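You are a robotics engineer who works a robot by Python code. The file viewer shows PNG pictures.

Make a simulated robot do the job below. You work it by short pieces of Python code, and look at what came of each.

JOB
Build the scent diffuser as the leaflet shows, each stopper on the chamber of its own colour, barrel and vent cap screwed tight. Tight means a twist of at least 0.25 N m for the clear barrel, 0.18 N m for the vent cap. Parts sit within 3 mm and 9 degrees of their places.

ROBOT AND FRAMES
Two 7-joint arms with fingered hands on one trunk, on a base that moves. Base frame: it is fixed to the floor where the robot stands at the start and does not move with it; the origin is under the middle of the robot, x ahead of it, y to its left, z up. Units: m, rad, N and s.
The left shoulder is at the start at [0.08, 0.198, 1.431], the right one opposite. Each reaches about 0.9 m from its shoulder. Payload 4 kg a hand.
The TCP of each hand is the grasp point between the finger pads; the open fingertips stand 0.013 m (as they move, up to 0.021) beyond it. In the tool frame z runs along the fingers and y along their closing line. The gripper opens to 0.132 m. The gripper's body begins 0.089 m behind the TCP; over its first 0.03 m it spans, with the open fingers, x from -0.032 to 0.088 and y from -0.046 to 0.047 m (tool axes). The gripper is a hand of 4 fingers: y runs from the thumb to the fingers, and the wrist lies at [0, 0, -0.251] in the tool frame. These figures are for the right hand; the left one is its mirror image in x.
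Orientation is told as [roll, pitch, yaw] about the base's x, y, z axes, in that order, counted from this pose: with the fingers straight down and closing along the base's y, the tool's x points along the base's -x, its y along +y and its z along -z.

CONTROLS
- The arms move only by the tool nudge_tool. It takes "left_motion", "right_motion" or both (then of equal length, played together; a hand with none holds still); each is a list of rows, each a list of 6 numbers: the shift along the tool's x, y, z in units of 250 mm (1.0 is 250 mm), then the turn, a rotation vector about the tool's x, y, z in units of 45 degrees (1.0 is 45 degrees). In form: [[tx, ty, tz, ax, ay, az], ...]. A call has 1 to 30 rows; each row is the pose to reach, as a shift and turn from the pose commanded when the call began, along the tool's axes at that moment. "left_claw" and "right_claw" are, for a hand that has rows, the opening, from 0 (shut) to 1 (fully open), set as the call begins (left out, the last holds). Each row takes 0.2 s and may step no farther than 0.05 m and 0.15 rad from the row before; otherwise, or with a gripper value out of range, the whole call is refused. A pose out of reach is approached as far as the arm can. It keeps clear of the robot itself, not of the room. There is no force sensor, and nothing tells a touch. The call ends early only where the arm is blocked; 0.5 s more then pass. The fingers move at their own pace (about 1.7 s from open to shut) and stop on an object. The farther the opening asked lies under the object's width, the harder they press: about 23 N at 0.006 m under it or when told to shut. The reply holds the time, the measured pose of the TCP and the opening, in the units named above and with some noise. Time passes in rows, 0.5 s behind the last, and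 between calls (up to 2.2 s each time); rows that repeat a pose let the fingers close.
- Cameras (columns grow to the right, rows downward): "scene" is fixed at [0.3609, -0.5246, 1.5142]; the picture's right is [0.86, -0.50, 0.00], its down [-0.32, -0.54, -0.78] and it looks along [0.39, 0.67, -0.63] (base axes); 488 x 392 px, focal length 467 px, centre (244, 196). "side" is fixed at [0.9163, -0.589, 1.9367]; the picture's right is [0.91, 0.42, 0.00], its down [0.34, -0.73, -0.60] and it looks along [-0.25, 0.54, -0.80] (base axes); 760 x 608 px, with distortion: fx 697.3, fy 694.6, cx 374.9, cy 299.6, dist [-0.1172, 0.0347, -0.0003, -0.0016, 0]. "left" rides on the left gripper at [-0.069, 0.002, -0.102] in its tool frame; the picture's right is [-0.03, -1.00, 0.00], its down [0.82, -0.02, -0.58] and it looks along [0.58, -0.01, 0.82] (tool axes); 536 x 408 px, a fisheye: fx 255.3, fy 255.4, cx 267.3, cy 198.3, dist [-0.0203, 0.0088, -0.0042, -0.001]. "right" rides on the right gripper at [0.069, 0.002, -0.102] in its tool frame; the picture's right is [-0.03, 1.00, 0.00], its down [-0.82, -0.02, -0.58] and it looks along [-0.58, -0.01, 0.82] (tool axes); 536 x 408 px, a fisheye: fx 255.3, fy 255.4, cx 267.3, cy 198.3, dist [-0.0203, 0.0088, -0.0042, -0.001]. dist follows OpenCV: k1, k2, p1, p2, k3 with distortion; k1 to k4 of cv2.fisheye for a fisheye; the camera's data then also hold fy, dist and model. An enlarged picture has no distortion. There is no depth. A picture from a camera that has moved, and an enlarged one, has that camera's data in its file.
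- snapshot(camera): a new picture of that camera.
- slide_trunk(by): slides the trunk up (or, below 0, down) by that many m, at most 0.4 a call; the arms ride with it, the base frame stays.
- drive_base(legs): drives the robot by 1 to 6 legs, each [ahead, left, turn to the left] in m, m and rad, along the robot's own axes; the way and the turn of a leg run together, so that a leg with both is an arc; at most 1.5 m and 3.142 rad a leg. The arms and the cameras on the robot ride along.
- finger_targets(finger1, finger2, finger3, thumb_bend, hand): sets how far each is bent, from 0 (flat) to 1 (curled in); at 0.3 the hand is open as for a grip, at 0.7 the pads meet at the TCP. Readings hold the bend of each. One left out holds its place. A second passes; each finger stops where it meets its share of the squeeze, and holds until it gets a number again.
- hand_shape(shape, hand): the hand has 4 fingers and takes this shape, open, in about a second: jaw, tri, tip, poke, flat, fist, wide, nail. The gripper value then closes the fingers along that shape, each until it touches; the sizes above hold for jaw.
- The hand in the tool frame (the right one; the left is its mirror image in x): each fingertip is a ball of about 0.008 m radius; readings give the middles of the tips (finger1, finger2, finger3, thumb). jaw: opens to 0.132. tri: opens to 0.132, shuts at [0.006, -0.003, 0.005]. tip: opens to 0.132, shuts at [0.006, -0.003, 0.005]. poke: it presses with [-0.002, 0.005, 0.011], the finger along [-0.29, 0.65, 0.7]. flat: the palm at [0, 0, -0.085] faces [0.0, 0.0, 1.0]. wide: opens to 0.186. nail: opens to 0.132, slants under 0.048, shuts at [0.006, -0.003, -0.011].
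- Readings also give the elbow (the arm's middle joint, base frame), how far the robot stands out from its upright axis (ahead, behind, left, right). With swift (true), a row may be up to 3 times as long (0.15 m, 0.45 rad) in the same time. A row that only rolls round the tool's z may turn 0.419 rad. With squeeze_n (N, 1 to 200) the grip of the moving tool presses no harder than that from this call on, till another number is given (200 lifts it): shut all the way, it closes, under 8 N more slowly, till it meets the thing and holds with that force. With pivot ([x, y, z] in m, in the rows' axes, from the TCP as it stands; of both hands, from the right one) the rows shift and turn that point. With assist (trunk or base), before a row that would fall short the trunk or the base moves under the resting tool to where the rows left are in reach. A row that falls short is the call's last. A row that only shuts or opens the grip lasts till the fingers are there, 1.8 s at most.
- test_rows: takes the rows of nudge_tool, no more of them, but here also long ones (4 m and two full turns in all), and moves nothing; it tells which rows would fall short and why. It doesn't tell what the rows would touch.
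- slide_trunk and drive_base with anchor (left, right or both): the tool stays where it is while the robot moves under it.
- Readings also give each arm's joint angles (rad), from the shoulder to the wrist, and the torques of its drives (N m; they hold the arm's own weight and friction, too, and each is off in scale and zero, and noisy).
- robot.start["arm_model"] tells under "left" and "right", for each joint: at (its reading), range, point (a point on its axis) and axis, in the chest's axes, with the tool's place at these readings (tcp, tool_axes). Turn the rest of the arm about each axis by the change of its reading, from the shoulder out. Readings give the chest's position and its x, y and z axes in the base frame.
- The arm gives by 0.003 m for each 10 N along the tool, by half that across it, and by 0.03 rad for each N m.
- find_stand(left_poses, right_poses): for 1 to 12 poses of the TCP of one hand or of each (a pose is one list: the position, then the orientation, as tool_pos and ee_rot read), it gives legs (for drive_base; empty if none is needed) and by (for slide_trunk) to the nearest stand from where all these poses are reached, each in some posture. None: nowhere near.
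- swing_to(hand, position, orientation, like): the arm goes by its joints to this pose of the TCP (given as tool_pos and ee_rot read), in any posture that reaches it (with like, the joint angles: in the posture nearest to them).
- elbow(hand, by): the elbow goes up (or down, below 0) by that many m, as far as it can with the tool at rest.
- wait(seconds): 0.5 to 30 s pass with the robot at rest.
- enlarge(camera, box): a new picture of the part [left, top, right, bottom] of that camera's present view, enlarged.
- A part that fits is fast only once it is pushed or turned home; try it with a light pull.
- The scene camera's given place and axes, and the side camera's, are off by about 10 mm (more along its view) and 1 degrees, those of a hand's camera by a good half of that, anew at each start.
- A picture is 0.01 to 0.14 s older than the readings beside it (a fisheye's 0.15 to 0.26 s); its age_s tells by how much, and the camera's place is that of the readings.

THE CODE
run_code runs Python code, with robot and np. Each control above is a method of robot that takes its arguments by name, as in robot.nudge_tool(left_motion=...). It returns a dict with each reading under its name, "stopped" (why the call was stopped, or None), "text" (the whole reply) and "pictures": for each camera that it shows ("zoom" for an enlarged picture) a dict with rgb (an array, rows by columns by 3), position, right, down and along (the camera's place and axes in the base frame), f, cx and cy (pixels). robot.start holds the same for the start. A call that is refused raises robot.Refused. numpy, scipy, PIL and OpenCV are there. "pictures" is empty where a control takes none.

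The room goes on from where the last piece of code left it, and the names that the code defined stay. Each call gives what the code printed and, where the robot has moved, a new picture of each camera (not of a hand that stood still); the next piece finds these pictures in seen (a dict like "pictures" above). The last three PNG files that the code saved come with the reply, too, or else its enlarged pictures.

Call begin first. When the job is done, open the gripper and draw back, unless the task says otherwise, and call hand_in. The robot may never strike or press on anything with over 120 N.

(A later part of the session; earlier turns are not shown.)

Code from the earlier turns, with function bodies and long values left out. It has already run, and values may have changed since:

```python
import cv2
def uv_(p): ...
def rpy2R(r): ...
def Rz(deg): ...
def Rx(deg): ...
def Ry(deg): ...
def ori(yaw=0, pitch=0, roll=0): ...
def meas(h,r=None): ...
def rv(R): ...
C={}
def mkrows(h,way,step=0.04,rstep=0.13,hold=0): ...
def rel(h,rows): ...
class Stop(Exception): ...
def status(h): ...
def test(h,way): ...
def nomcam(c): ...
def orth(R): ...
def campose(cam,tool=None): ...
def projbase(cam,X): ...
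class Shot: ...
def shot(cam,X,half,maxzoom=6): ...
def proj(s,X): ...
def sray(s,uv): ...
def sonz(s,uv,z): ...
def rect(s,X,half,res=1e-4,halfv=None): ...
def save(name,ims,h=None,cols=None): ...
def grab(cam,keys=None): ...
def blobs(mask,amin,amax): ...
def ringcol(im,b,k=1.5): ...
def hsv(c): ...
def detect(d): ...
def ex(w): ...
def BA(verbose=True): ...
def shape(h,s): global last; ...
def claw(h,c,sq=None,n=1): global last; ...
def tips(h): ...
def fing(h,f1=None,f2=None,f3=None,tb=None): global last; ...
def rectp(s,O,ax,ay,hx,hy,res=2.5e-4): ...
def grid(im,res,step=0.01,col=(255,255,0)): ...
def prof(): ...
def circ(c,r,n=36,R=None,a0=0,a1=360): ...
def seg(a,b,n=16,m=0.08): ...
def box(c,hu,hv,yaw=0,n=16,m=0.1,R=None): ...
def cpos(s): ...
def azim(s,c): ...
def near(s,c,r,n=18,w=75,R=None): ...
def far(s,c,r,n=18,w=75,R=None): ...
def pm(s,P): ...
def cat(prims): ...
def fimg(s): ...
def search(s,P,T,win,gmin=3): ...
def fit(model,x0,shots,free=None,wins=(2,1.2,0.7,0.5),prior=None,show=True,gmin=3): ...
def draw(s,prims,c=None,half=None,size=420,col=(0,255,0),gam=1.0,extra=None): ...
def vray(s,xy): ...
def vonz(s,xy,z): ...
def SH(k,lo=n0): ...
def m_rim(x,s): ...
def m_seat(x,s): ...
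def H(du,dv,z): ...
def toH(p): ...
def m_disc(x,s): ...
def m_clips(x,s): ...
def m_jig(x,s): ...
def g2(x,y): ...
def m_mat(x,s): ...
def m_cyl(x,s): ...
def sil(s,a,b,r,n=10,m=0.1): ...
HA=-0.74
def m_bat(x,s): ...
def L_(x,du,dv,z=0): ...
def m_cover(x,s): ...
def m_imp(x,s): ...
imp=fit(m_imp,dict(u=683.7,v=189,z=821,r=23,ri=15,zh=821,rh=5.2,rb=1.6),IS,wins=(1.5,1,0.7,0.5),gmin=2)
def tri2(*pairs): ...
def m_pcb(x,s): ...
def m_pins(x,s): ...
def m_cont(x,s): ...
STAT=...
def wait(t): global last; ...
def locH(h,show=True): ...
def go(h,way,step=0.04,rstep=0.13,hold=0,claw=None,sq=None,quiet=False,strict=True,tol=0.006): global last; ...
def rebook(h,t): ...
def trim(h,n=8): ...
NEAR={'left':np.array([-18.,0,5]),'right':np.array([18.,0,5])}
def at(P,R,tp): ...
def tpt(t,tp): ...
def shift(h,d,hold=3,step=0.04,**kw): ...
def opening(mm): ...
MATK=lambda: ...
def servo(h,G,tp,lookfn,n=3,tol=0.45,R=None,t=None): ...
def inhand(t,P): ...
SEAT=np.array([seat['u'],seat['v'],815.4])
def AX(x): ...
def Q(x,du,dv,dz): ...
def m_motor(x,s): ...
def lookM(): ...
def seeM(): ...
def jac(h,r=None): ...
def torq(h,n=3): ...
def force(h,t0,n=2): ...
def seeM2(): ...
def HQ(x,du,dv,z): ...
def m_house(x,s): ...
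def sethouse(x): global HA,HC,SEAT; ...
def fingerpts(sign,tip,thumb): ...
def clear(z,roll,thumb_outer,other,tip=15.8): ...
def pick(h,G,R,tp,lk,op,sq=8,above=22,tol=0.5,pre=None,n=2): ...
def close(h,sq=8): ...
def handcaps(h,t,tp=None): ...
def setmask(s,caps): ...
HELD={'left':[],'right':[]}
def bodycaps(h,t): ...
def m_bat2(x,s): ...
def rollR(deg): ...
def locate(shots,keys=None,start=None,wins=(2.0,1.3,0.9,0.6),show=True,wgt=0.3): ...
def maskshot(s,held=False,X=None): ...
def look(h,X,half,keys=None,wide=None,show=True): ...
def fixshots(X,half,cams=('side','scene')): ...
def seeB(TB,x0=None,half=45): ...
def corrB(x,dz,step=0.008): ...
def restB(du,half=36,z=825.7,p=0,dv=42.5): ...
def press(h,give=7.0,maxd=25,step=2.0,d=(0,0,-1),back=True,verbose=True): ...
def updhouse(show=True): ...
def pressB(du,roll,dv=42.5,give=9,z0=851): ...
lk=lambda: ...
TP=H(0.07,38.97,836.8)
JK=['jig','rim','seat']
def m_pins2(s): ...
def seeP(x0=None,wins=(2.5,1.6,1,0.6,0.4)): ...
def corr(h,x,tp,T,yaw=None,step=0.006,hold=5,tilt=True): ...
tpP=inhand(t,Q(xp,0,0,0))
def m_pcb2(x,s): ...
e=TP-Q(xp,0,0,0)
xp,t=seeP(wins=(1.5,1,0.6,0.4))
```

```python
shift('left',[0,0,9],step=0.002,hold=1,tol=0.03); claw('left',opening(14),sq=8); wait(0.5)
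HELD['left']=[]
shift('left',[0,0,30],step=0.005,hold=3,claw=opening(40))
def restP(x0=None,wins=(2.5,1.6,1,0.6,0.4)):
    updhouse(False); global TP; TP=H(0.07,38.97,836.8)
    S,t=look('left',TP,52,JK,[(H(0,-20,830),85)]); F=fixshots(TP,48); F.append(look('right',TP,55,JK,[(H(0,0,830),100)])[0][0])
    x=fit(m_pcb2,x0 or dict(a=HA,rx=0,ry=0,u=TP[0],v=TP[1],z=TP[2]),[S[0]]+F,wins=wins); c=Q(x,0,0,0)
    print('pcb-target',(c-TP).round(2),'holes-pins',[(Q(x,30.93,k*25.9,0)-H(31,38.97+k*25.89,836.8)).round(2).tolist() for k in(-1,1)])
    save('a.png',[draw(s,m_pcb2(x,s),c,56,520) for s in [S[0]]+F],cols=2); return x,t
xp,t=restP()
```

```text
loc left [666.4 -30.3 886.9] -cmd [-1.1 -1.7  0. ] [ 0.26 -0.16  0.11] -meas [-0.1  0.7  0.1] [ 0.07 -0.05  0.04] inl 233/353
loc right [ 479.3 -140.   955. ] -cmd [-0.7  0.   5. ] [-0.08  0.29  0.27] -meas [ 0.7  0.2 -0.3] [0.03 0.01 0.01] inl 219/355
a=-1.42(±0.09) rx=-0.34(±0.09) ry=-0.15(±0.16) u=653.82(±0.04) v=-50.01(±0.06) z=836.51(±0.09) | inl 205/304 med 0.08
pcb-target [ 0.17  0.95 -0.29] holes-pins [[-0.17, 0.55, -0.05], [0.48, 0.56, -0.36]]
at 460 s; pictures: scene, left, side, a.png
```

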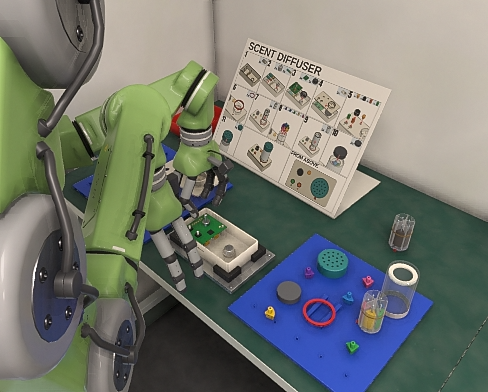

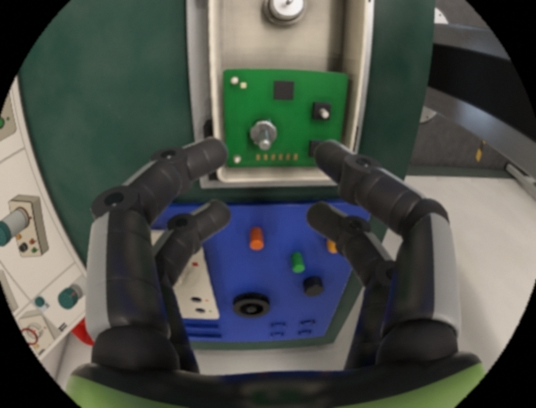

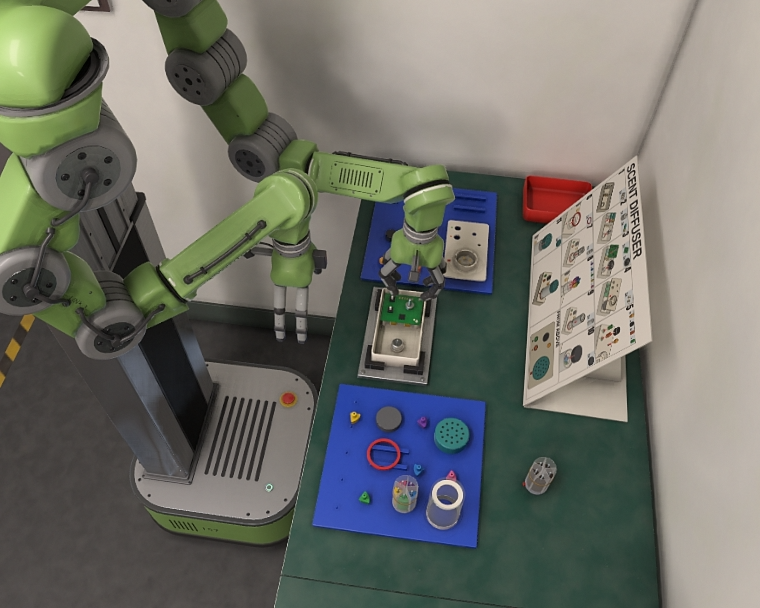

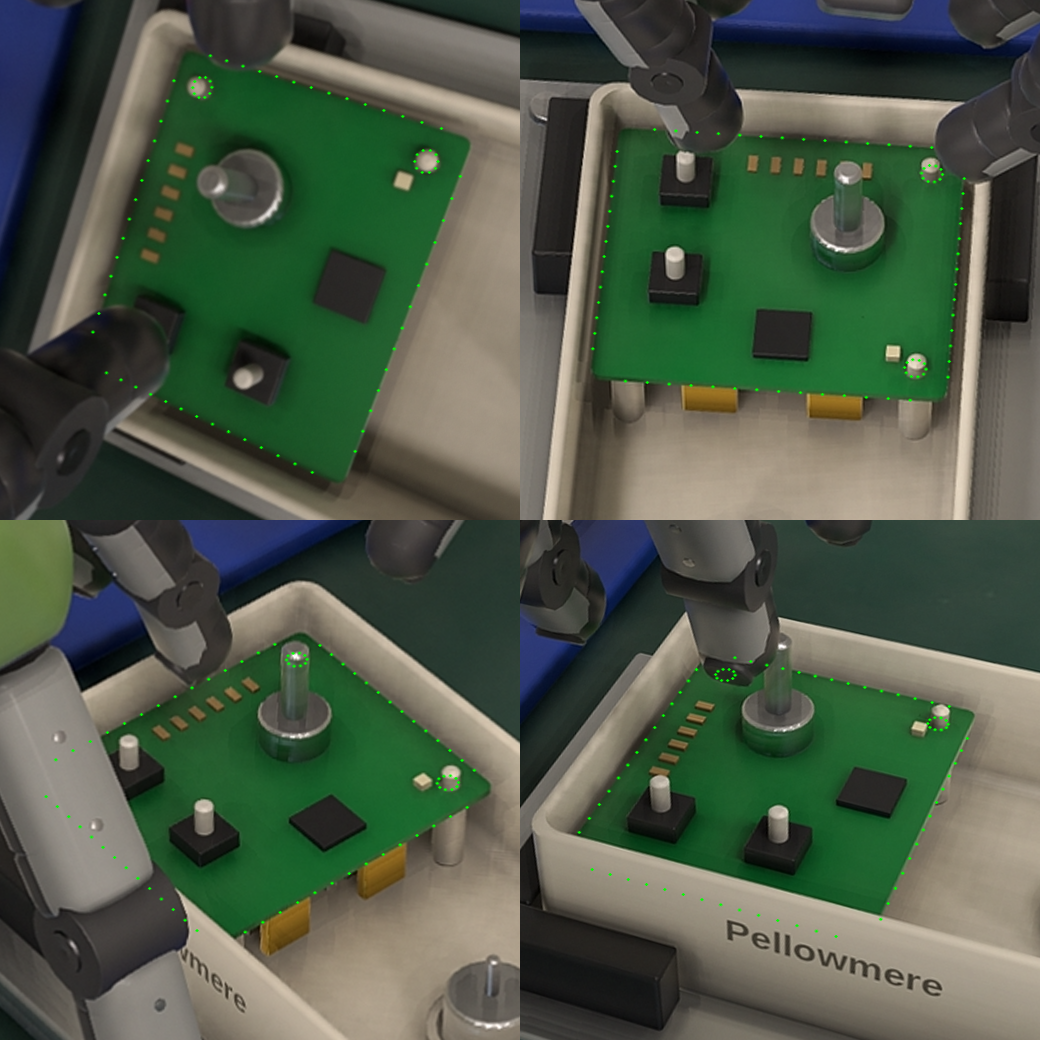

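```python
P=H(13.6,37.5,836.5+8.6); R=ori(180+HA)
go('left',[at(P+[0,0,45],ori(270),[0,0,5]),at(P+[0,0,45],R,[0,0,5])],claw=0,sq=15,hold=2,quiet=True)
go('left',[at(P+[0,0,22],R,[0,0,5])],hold=4,quiet=True)
S,t=look('left',P,52,JK,[(H(0,-20,830),85)]); e=P+[0,0,22]-tpt(t,[0,0,5]); print(e)
shift('left',[e[0],e[1],0],hold=2); shift('left',[0,0,e[2]-19],step=0.004,hold=3)
g=press('left',give=10,maxd=20,back=False)
save('a.png',[draw(s,[],P,56,450) for s in fixshots(P,48)])
shift('left',[0,0,g+25],step=0.004,hold=1,tol=0.03)
```

```text
loc left [665.7 -54.6 871. ] -cmd [-1.4 -2.  -1.1] [0.4  0.15 0.42] -meas [ 0.4  0.1 -0. ] [ 0.05 -0.02 -0.06] inl 122/249
[1.4605 1.9452 1.1492]
press cmd:moved/force 2:2.2/-1N 4:3.2/-1N 6:4.1/2N 8:4.2/8N 10:4.4/11N 12:4.5/15N 14:4.5/18N 16:4.6/22N | give 11.4 left pos [668.9 -53.1 849.3] dpos [ 0.3 -2.5 11.1] drot(deg) [-0.   -0.57  0.42] w 0.0 [[-18.5, 5.3, 5.2], [17.7, 5.0, 4.8], [18.0, -4.7, 5.5], [-17.8, -4.5, 3.8]]
at 478 s; pictures: scene, left, side, a.png
```

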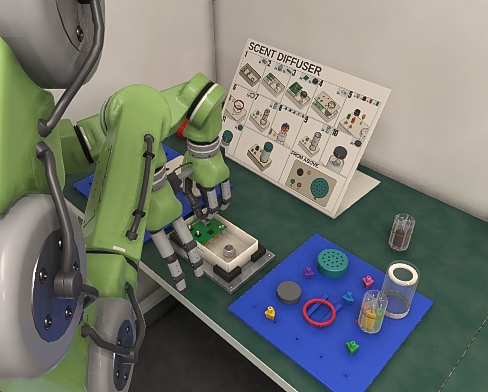

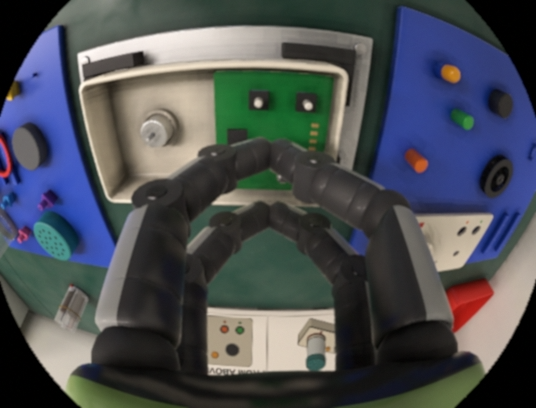

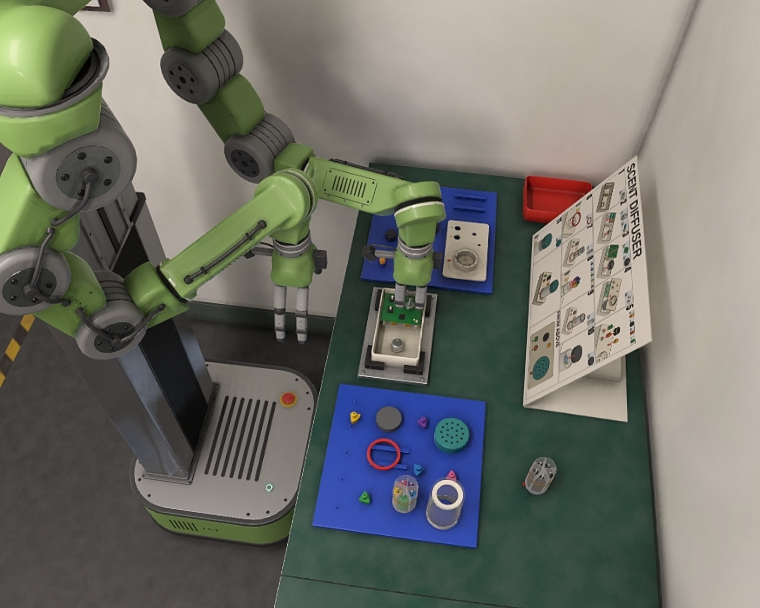

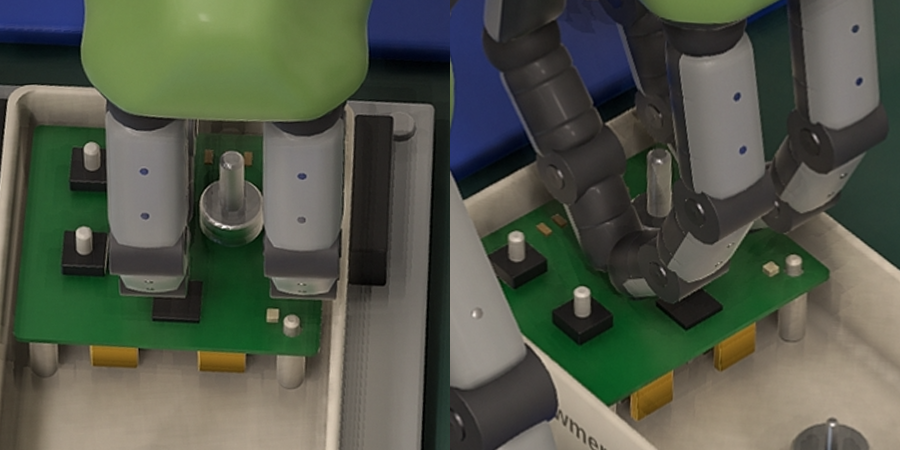

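```python
xp,t=restP(wins=(1.2,0.8,0.5))
G=Q(xp,13.96,6.08,20.5); R=ori(270+HA)
go('left',[at(G+[0,0,25],R,NEAR['left'])],claw=opening(16),hold=3,quiet=True)
lk=lambda:look('left',TP,52,JK,[(H(0,-20,830),85)],show=False)
S,t=lk(); e=G+[0,0,25]-tpt(t,NEAR['left']); shift('left',[e[0],e[1],0],hold=1); shift('left',[0,0,e[2]-25],step=0.006)
servo('left',G,NEAR['left'],lk,n=1); close('left',sq=7)
def blink(A,B,X,half=56,size=450):
    out=[]
    for a,b in zip(A,B):
        ia,ib=[cv2.cvtColor(draw(s,[],X,half,size),cv2.COLOR_RGB2GRAY) for s in (a,b)]; out.append(np.dstack([ia,ib,ib]))
    return out
A=fixshots(TP,60); shift('left',[0,0,2.5],step=0.001,hold=4); print(status('left')); B=fixshots(TP,60)
save('a.png',blink(A,B,TP,60,600))
```

```text
loc left [669.2 -52.1 876.5] -cmd [ 0.6 -1.5  1.8] [0.36 0.13 0.32] -meas [ 0.9  0.4 -0. ] [ 0.02 -0.04 -0.04] inl 171/274
loc right [ 479.5 -139.6  954.2] -cmd [-0.5  0.4  4.2] [-0.02  0.2   0.17] -meas [ 1.1 -0.4  0.2] [-0.02 -0.09 -0.1 ] inl 199/329
a=-0.79(±0.11) rx=-0.13(±0.18) ry=0.40(±0.19) u=653.15(±0.04) v=-50.73(±0.06) z=837.67(±0.12) | inl 130/304 med 0.10
pcb-target [-0.72  0.24  0.87] holes-pins [[-0.77, 0.18, 0.72], [-0.67, 0.19, 0.6]]
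 err [-0.28 -0.39  0.12]
closed 0.0006 [[-17.6, 9.7, 4.6], [18.7, 6.5, 4.6], [18.3, -6.9, 4.4], [-17.8, -8.7, 5.5]]
left pos [667.2 -26.1 865. ] dpos [-1.2 -0.5 -0.4] drot(deg) [0.06 0.23 0.18] w 0.6
at 487 s; pictures: scene, left, side, a.png
```

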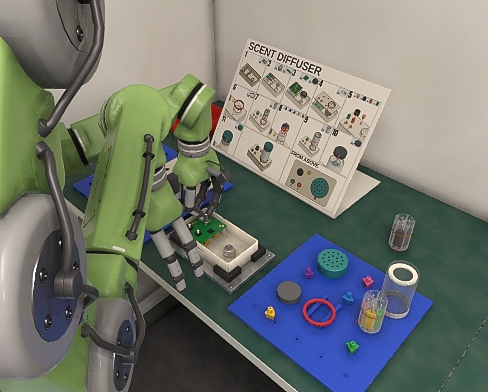

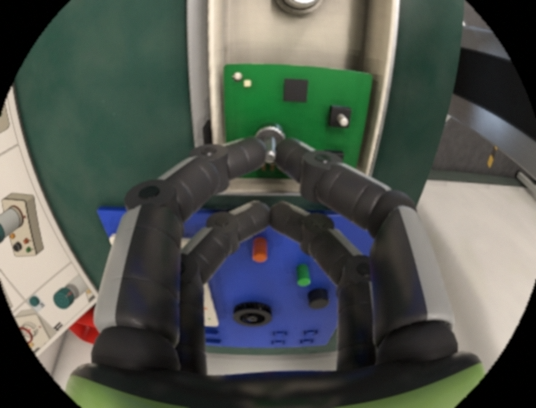

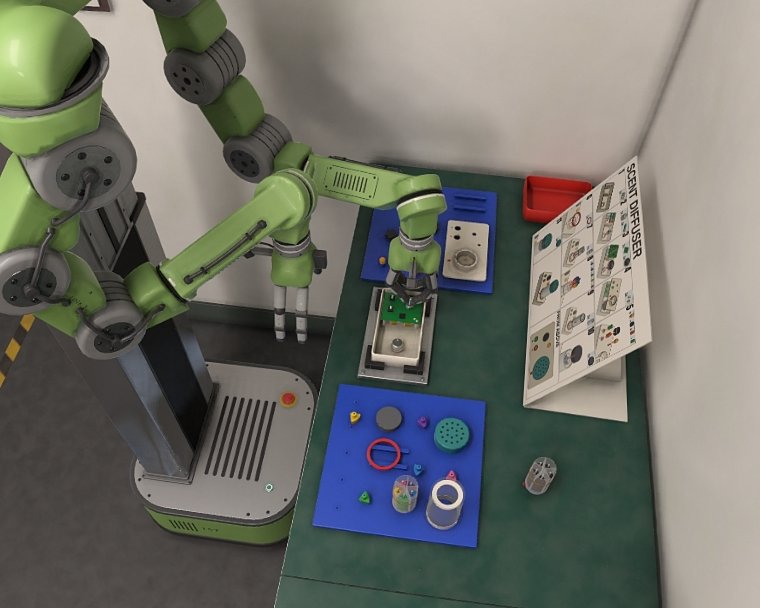

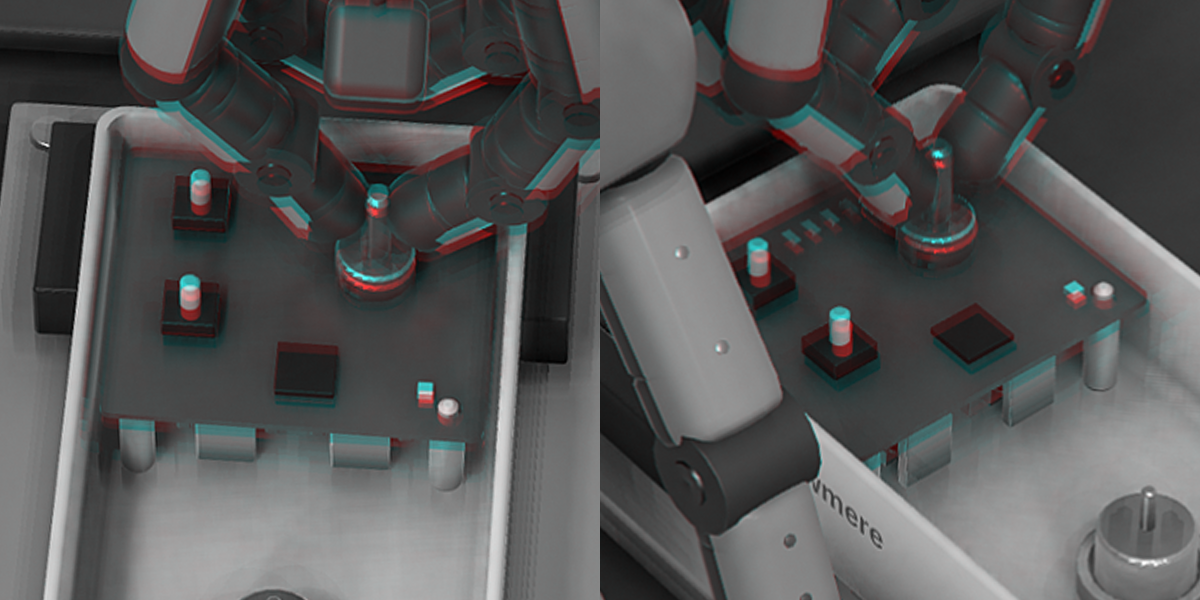

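```python
shift('left',[0,0,-3],step=0.001,hold=3); claw('left',opening(16)); shift('left',[0,0,25],step=0.006,hold=0)
P=H(13.6,37.5,836.5+8.6); R=ori(180+HA)
go('left',[at(P+[0,0,45],ori(270),[0,0,5]),at(P+[0,0,45],R,[0,0,5])],claw=0,sq=15,hold=2,quiet=True)
go('left',[at(P+[0,0,22],R,[0,0,5])],hold=4,quiet=True)
S,t=lk(); e=P+[0,0,22]-tpt(t,[0,0,5])
shift('left',[e[0],e[1],0],hold=2); shift('left',[0,0,e[2]-19],step=0.004,hold=3)
g=press('left',give=17,maxd=24,step=3,back=False); wait(1)
shift('left',[0,0,g+25],step=0.004,hold=1,tol=0.03)
R=ori(270+HA)
go('left',[at(G+[0,0,25],R,NEAR['left'])],claw=opening(16),hold=3,quiet=True)
S,t=lk(); e=G+[0,0,25]-tpt(t,NEAR['left']); shift('left',[e[0],e[1],0],hold=1); shift('left',[0,0,e[2]-25],step=0.006)
servo('left',G,NEAR['left'],lk,n=1); close('left',sq=7)
A=fixshots(TP,60); shift('left',[0,0,2.2],step=0.001,hold=4); print(status('left')); B=fixshots(TP,60)
shift('left',[0,0,-2.7],step=0.001,hold=3); claw('left',opening(16)); shift('left',[0,0,30],step=0.006,hold=0)
save('a.png',blink(A,B,TP,60,400))
```

```text
press cmd:moved/force 3:0.9/2N 6:1.3/7N 9:1.4/14N 12:0.9/21N 15:0.8/27N 18:0.9/32N | give 17.1 left pos [668.6 -53.2 850.3] dpos [ 1.9 -1.  15.9] drot(deg) [0.12 0.06 0.29] w 0.2 [[-18.7, 6.2, 4.8], [18.2, 7.0, 4.5], [17.7, -5.1, 4.7], [-17.8, -5.2, 4.9]]
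 err [ 1.44 -0.15 -0.76]
 err [-0.46 -0.43  0.84]
closed 0.0001 [[-18.0, 8.7, 5.1], [17.8, 6.4, 4.3], [18.4, -6.1, 3.4], [-18.2, -7.7, 4.7]]
left pos [669.9 -25.7 865. ] dpos [ 0.5 -0.3 -0.1] drot(deg) [0.   0.11 0.01] w 0.1
at 530 s; pictures: scene, left, side, a.png
```

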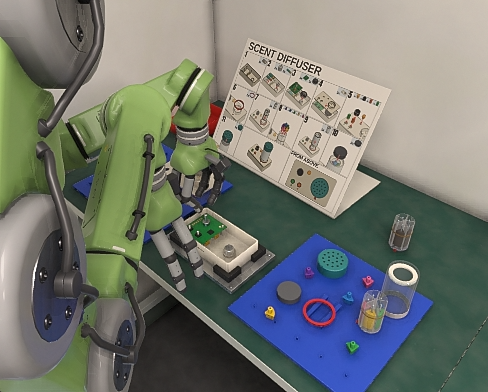

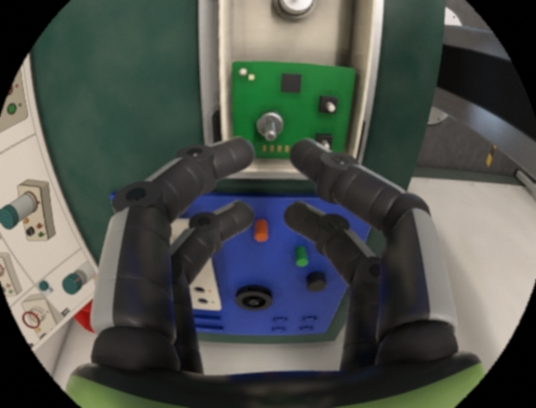

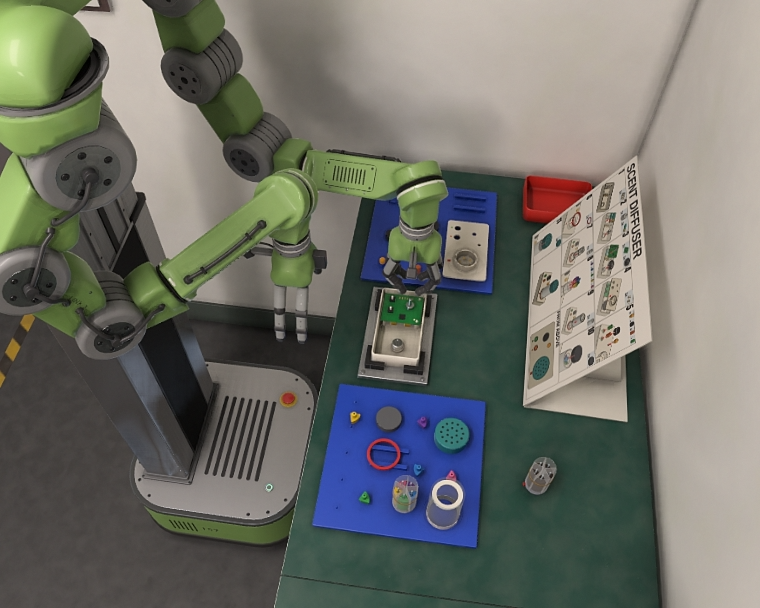

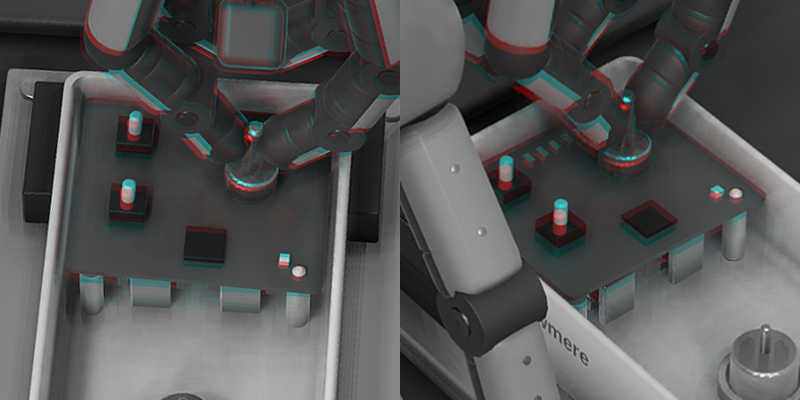

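```python
xp,t=restP(wins=(1.2,0.8,0.5))
MID=np.array([0,0,5.]); Gi=np.array([imp['u'],imp['v'],819.0]); Ri=ori(180)
lk=lambda:look('left',Gi,40,MATK(),[(Gi+[0,-30,0],100)],show=False)
t=pick('left',Gi,Ri,MID,lk,47,above=18,pre=[([0.67,0.05,0.93],ori(200))])
close('left',sq=10)
def m_imp2(x,s):
    R=AX(x); return [circ(Q(x,0,0,0),23.95,36,R),circ(Q(x,0,0,0),15.75,24,R),circ(Q(x,0,0,0.3),5.75,12,R),circ(Q(x,0,0,0.3),1.69,8,R)]
del STAT['imp0']
S,t=lk(); F=fixshots(Gi,30,['side']); xi=fit(m_imp2,dict(u=imp['u'],v=imp['v'],z=820.1,rx=0,ry=0),[S[0]]+F,free=['u','v'],wins=(1.5,1,0.6),gmin=2)
tpI=inhand(t,Q(xi,0,0,0)); print(tpI)
save('a.png',[draw(s,m_imp2(xi,s),Gi,40,450,gam=0.6) for s in [S[0]]+F])
```

```text
loc left [667.7 -25.9 894.4] -cmd [-1.7 -0.5  2. ] [0.01 0.07 0.02] -meas [0.6 0.7 1. ] [ 0.01 -0.05  0.  ] inl 94/217
loc right [ 479.9 -140.2  954.1] -cmd [-0.1 -0.2  4.1] [0.07 0.22 0.29] -meas [1.  0.7 0.3] [ 0.08 -0.07  0.09] inl 226/370
a=-1.31(±0.11) rx=-0.35(±0.09) ry=-0.38(±0.19) u=654.04(±0.04) v=-50.05(±0.09) z=836.64(±0.12) | inl 170/304 med 0.08
pcb-target [ 0.18  0.89 -0.16] holes-pins [[-0.11, 0.55, 0.21], [0.45, 0.56, -0.1]]
 above err [ 1.75 -1.24  0.12] rot [0.19 0.04 0.31]
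 err [-0.4   0.19 -0.97]
 err [-0.62  0.67  0.22]
 err [-0.03  0.23  0.97]
closed 0.0298 [[-18.8, 21.8, 3.9], [17.6, 21.9, 5.8], [18.1, -20.9, 4.5], [-19.2, -20.4, 5.0]]
u=685.49(±0.07) v=189.04(±0.06) | inl 71/160 med 0.18
[0.9366 0.4166 2.7813]
at 541 s; pictures: scene, left, side, a.png
```

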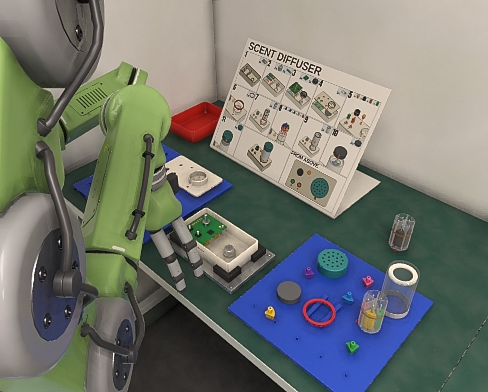

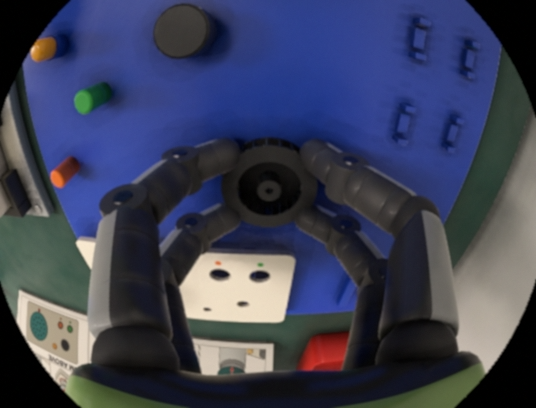

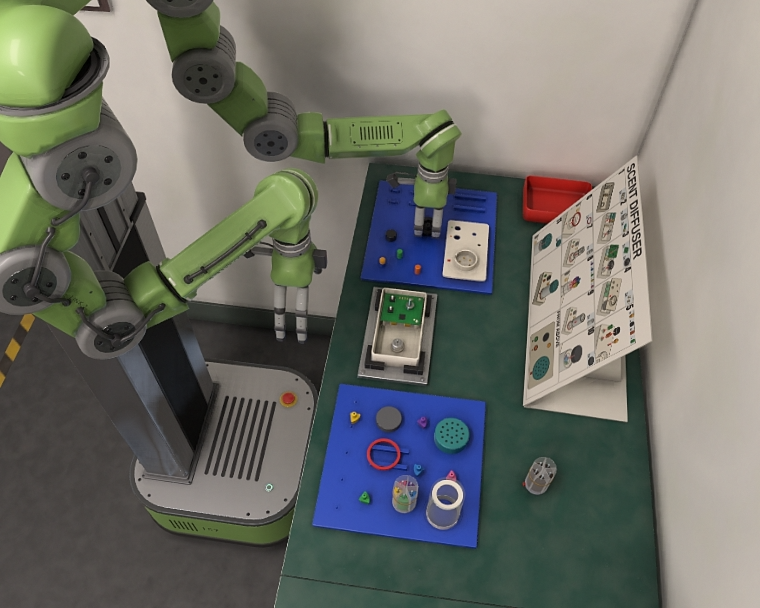

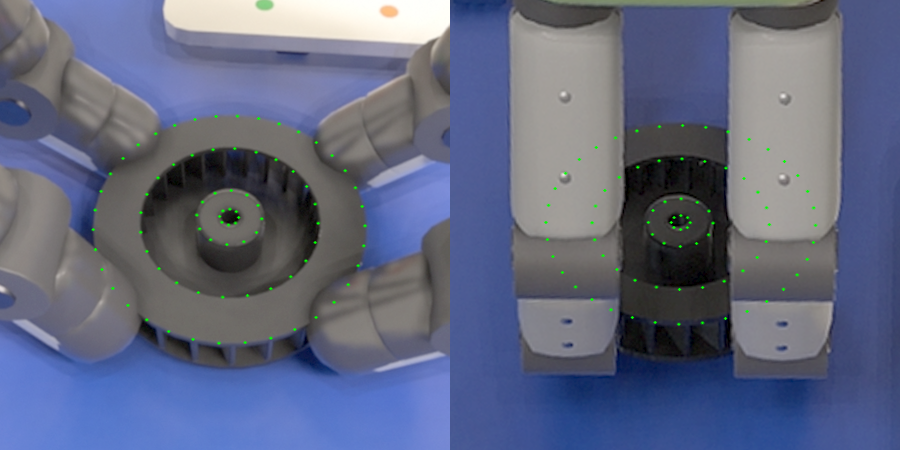

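```python
tpI=np.array([0.3,0.4,3.0]); HELD['left']=[(tpI+[0,0,5],tpI+[0,0,5.1],26)]
shift('left',[0,0,16],step=0.005,hold=0); shift('left',[0,0,70])
updhouse(); F=fixshots(SEAT+[0,0,14],25); F.append(look('right',SEAT+[0,0,14],30,JK,[(H(0,0,830),100)])[0][0])
xm2=fit(m_motor,dict(u=SEAT[0],v=SEAT[1],z=SEAT[2],rx=0,ry=0),F,wins=(1,0.6,0.4),prior=dict(rx=0.3,ry=0.3)); print(Q(xm2,0,0,26)-SEAT)
TI=Q(xm2,0,0,26); TI[2]=841.6+10.5   # impeller top when its foot meets the shaft's tip
Ri=ori(270+HA)
go('left',[at([660,0,910],ori(230),tpI),at(TI+[0,0,20],Ri,tpI)],hold=5)
def seeI(wins=(2,1.3,0.8,0.5)):
    S,t=look('left',tpt(C['left'],tpI),32,JK,[(H(0,-20,830),85)]); P=tpt(t,tpI); F=fixshots(P,30)
    F.append(look('right',P,35,JK,[(H(0,0,830),100)])[0][0])
    x=fit(m_imp2,dict(u=P[0],v=P[1],z=P[2],rx=0,ry=0),[S[0]]+F,wins=wins,gmin=2); c=Q(x,0,0,0)
    print('foot-tip',(Q(x,0,0,-10.5)-TI+[0,0,10.5]).round(2),'inhand',inhand(t,c).round(2))
    save('a.png',[draw(s,m_imp2(x,s),c,40,420,gam=0.6) for s in [S[0]]+F],cols=2); return x,t
xi,t=seeI(); tpI=inhand(t,Q(xi,0,0,0))
corr('left',xi,tpI,TI+[0,0,3],tilt=abs(xi['rx'])+abs(xi['ry'])>1.5); xi,t=seeI()
```

```text
u=653.33(±0.06) v=-89.95(±0.07) z=0.07(±0.08) a=-0.70(±0.04) rx=0.11(±0.03) ry=0.07(±0.08) | inl 155/232 med 0.04
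loc right [ 479.5 -139.8  954.6] -cmd [-0.5  0.2  4.6] [0.03 0.24 0.29] -meas [ 1.4  0.6 -0. ] [ 0.03 -0.05  0.09] inl 181/335
u=653.04(±0.11) v=-125.61(±0.10) z=815.64(±0.09) rx=-0.23(±0.38) ry=0.19(±0.40) | inl 143/204 med 0.12
[ 0.2411  0.2438 26.2387]
left pos [ 650.7 -125.   872.9] dpos [-2.   0.8 -2.2] drot(deg) [0.23 0.11 0.1 ] w 29.8
loc left [ 650.6 -124.7  873.3] -cmd [-2.1  1.1 -1.8] [0.23 0.1  0.16] -meas [-0.2  0.2  0.4] [-0.   -0.01  0.06] inl 156/251
loc right [ 478.  -140.5  953.8] -cmd [-2.  -0.5  3.8] [0.21 0.27 0.21] -meas [-0.2 -0.1  0.1] [ 0.09 -0.02  0.01] inl 147/278
u=650.99(±0.05) v=-123.95(±0.07) z=871.03(±0.08) rx=1.49(±0.31) ry=-0.44(±0.29) | inl 164/320 med 0.12
foot-tip [-2.06  1.83 18.93] inhand [0.77 0.4  2.28]
loc left [ 653.6 -127.   858.2] -cmd [-1.3  0.3 -0.9] [ 0.33 -0.15  0.13] -meas [-0.4  1.  -0.4] [-0.02 -0.01  0.05] inl 108/180
loc right [ 478.4 -140.6  953.9] -cmd [-1.6 -0.6  3.9] [0.18 0.24 0.23] -meas [ 0.1 -0.1  0.2] [ 0.06 -0.05  0.03] inl 154/281
u=654.04(±0.06) v=-126.64(±0.07) z=855.91(±0.09) rx=0.18(±0.34) ry=-0.14(±0.24) | inl 157/320 med 0.13
foot-tip [ 0.93 -1.1   3.81] inhand [0.39 0.45 2.33]
at 550 s; pictures: scene, left, side, a.png
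```

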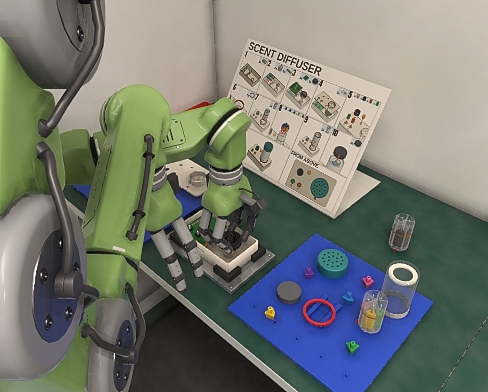

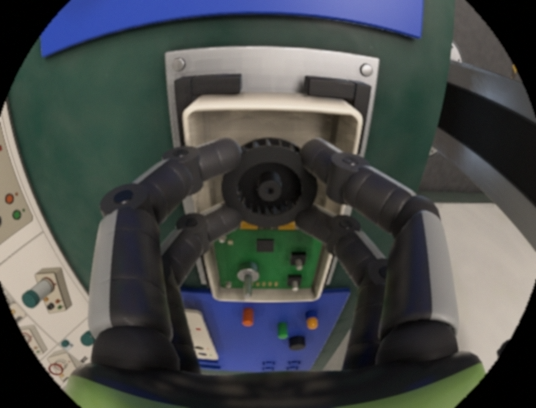

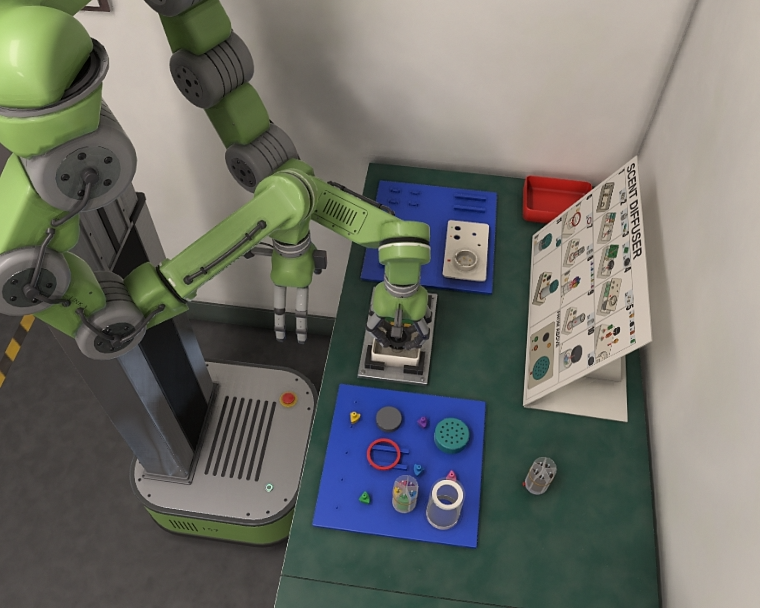

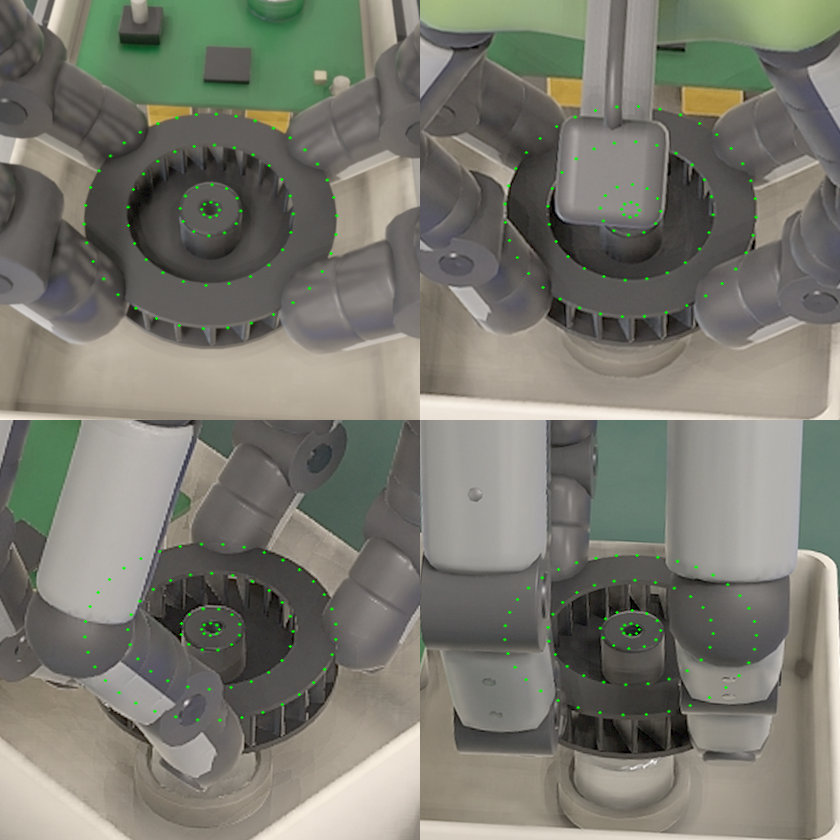

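```python
def foot(x): return Q(x,0,0,-10.5)-TI+[0,0,10.5]
for i in range(4):
    e=-foot(xi)
    if np.abs(e[:2]).max()<0.3 and i>0: break
    shift('left',[e[0]*0.9,e[1]*0.9,min(-0.5,(e[2]+0.8)*0.6)],step=0.001,hold=5); xi,t=seeI((1.2,0.8,0.5))
```

```text
loc left [ 653.3 -126.4  856. ] -cmd [-0.8 -0.1 -1.4] [ 0.34 -0.15  0.12] -meas [-0.1  0.6 -0.4] [-0.   -0.01  0.03] inl 115/183
loc right [ 478.4 -140.5  953.9] -cmd [-1.6 -0.5  3.9] [0.18 0.24 0.22] -meas [ 0.  -0.1  0.2] [ 0.07 -0.05  0.02] inl 147/278
u=653.71(±0.06) v=-126.05(±0.07) z=853.88(±0.09) rx=0.06(±0.26) ry=-0.17(±0.23) | inl 157/320 med 0.13
foot-tip [ 0.61 -0.53  1.78] inhand [0.41 0.47 2.15]
loc left [ 653.6 -126.   855.5] -cmd [ 0.1 -0.2 -1.3] [ 0.34 -0.16  0.13] -meas [-0.2  0.8 -0.5] [-0.   -0.02  0.05] inl 115/184
loc right [ 478.4 -140.5  953.9] -cmd [-1.6 -0.5  3.9] [0.17 0.24 0.23] -meas [ 0.1 -0.1  0.2] [ 0.06 -0.05  0.03] inl 161/278
u=654.01(±0.06) v=-125.51(±0.07) z=853.08(±0.09) rx=0.46(±0.26) ry=0.07(±0.22) | inl 155/320 med 0.13
foot-tip [0.86 0.08 0.98] inhand [0.58 0.42 2.4 ]
loc left [ 653.  -125.9  854.1] -cmd [ 0.3 -0.  -2.2] [ 0.37 -0.17  0.12] -meas [0.2 0.4 0.2] [ 0.03 -0.03  0.03] inl 123/178
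loc right [ 478.4 -140.5  953.9] -cmd [-1.6 -0.5  3.9] [0.18 0.24 0.23] -meas [ 0.1 -0.1  0.2] [ 0.06 -0.05  0.03] inl 155/270
u=653.52(±0.06) v=-125.57(±0.07) z=851.90(±0.09) rx=0.14(±0.27) ry=0.13(±0.23) | inl 161/320 med 0.14
foot-tip [ 0.37 -0.04 -0.2 ] inhand [0.42 0.49 2.19]
loc left [ 652.1 -125.6  853.9] -cmd [-0.3  0.3 -1.9] [ 0.31 -0.15  0.14] -meas [-0.3  1.  -0.8] [-0.04 -0.    0.06] inl 117/182
loc right [ 478.4 -140.5  953.9] -cmd [-1.6 -0.5  3.9] [0.17 0.24 0.24] -meas [ 0.1 -0.1  0.2] [ 0.06 -0.04  0.03] inl 151/273
u=652.51(±0.05) v=-124.98(±0.07) z=851.25(±0.09) rx=0.49(±0.26) ry=-0.13(±0.23) | inl 159/320 med 0.14
foot-tip [-0.6   0.62 -0.85] inhand [0.63 0.41 2.59]
at 557 s; pictures: scene, left, side, a.png
```

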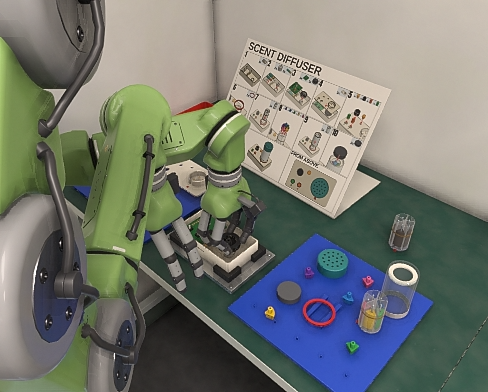

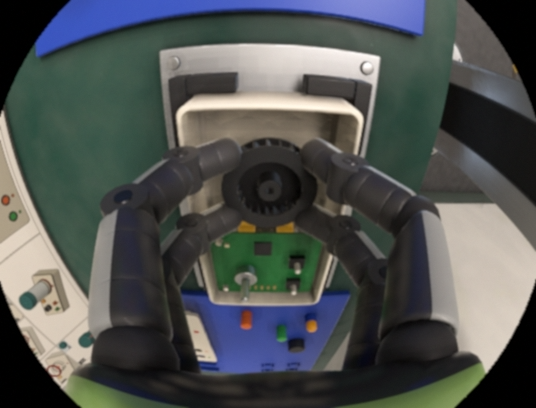

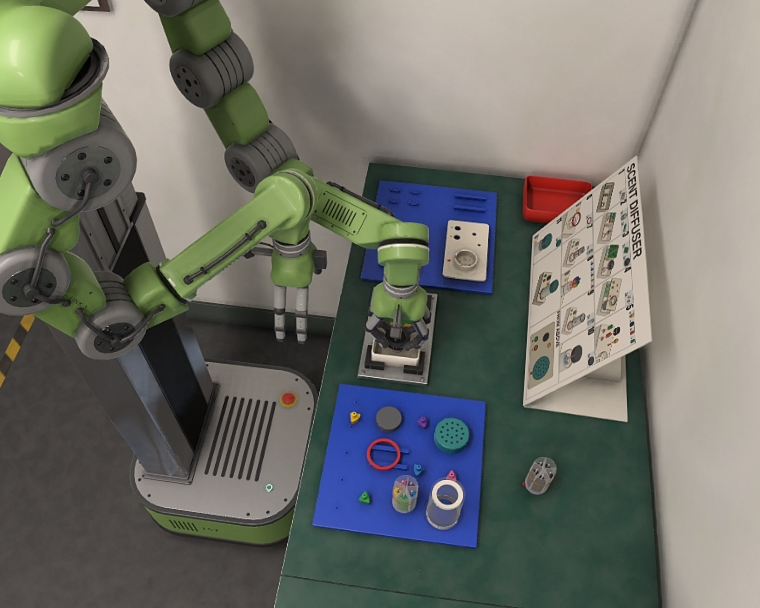

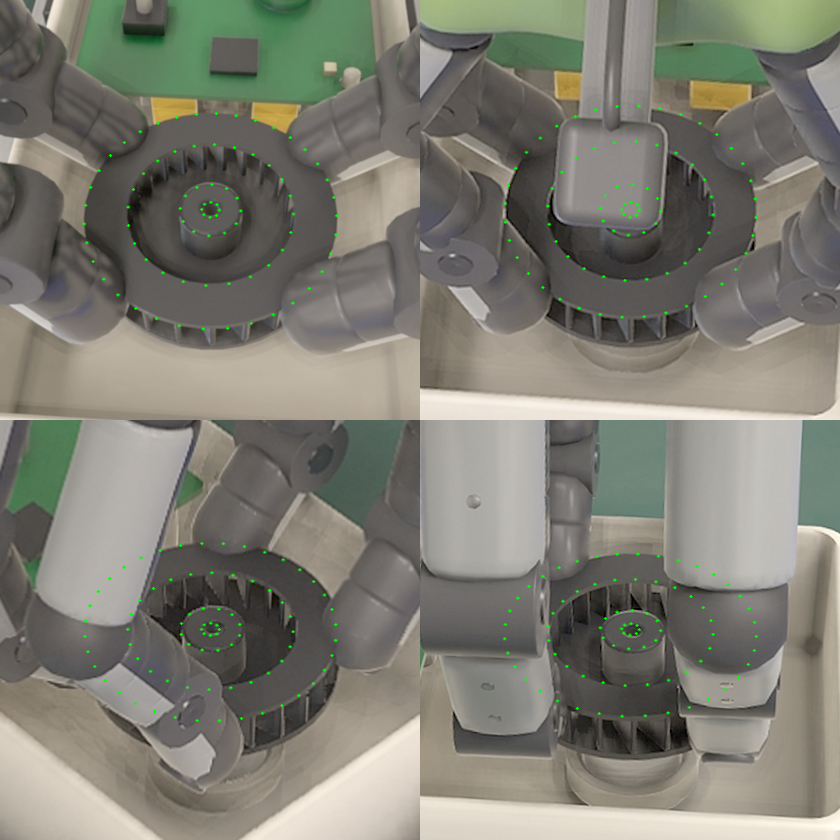

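```python
t0=torq('left')
shift('left',[0.35,-0.4,-2],step=0.001,hold=4); xi,t=seeI((1.2,0.8,0.5)); print(force('left',t0).round(1))
e=-foot(xi); shift('left',[e[0]*0.5,e[1]*0.5,-2],step=0.001,hold=4); xi,t=seeI((1.2,0.8,0.5)); print(force('left',t0).round(1),tips('left'))
```

```text
loc left [ 652.9 -126.2  852.9] -cmd [ 0.1  0.1 -0.9] [ 0.35 -0.16  0.13] -meas [-0.2  0.3 -0. ] [ 0.   -0.01  0.04] inl 117/182
loc right [ 478.4 -140.4  953.9] -cmd [-1.6 -0.4  3.9] [0.17 0.24 0.24] -meas [ 0.1 -0.1  0.2] [ 0.06 -0.05  0.03] inl 165/272
u=653.34(±0.05) v=-125.64(±0.06) z=850.36(±0.08) rx=-0.07(±0.27) ry=0.26(±0.23) | inl 152/320 med 0.12
foot-tip [ 0.16 -0.15 -1.74] inhand [0.62 0.49 2.52]
[ 0.5 -1.1 -0.4  0.2 -0.   0. ]
loc left [ 652.5 -126.1  851.7] -cmd [-0.2  0.1 -0.1] [ 0.4  -0.18  0.1 ] -meas [0.5 0.4 0.9] [ 0.05 -0.03  0.01] inl 126/180
loc right [ 478.3 -140.   954.1] -cmd [-1.7 -0.   4.1] [0.07 0.23 0.28] -meas [0.1 0.3 0.5] [ 0.07 -0.05  0.08] inl 182/250
u=652.99(±0.06) v=-125.76(±0.07) z=850.01(±0.08) rx=-0.04(±0.32) ry=0.03(±0.24) | inl 155/320 med 0.13
foot-tip [-0.15 -0.26 -2.09] inhand [0.41 0.52 1.7 ]
[ 0.9 -1.8 -0.8  0.2  0.2  0. ] [[-17.7, 21.2, 5.4], [17.6, 22.0, 4.3], [18.0, -21.7, 3.5], [-19.2, -20.4, 5.0]]
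at 563 s; pictures: scene, left, side, a.png
```

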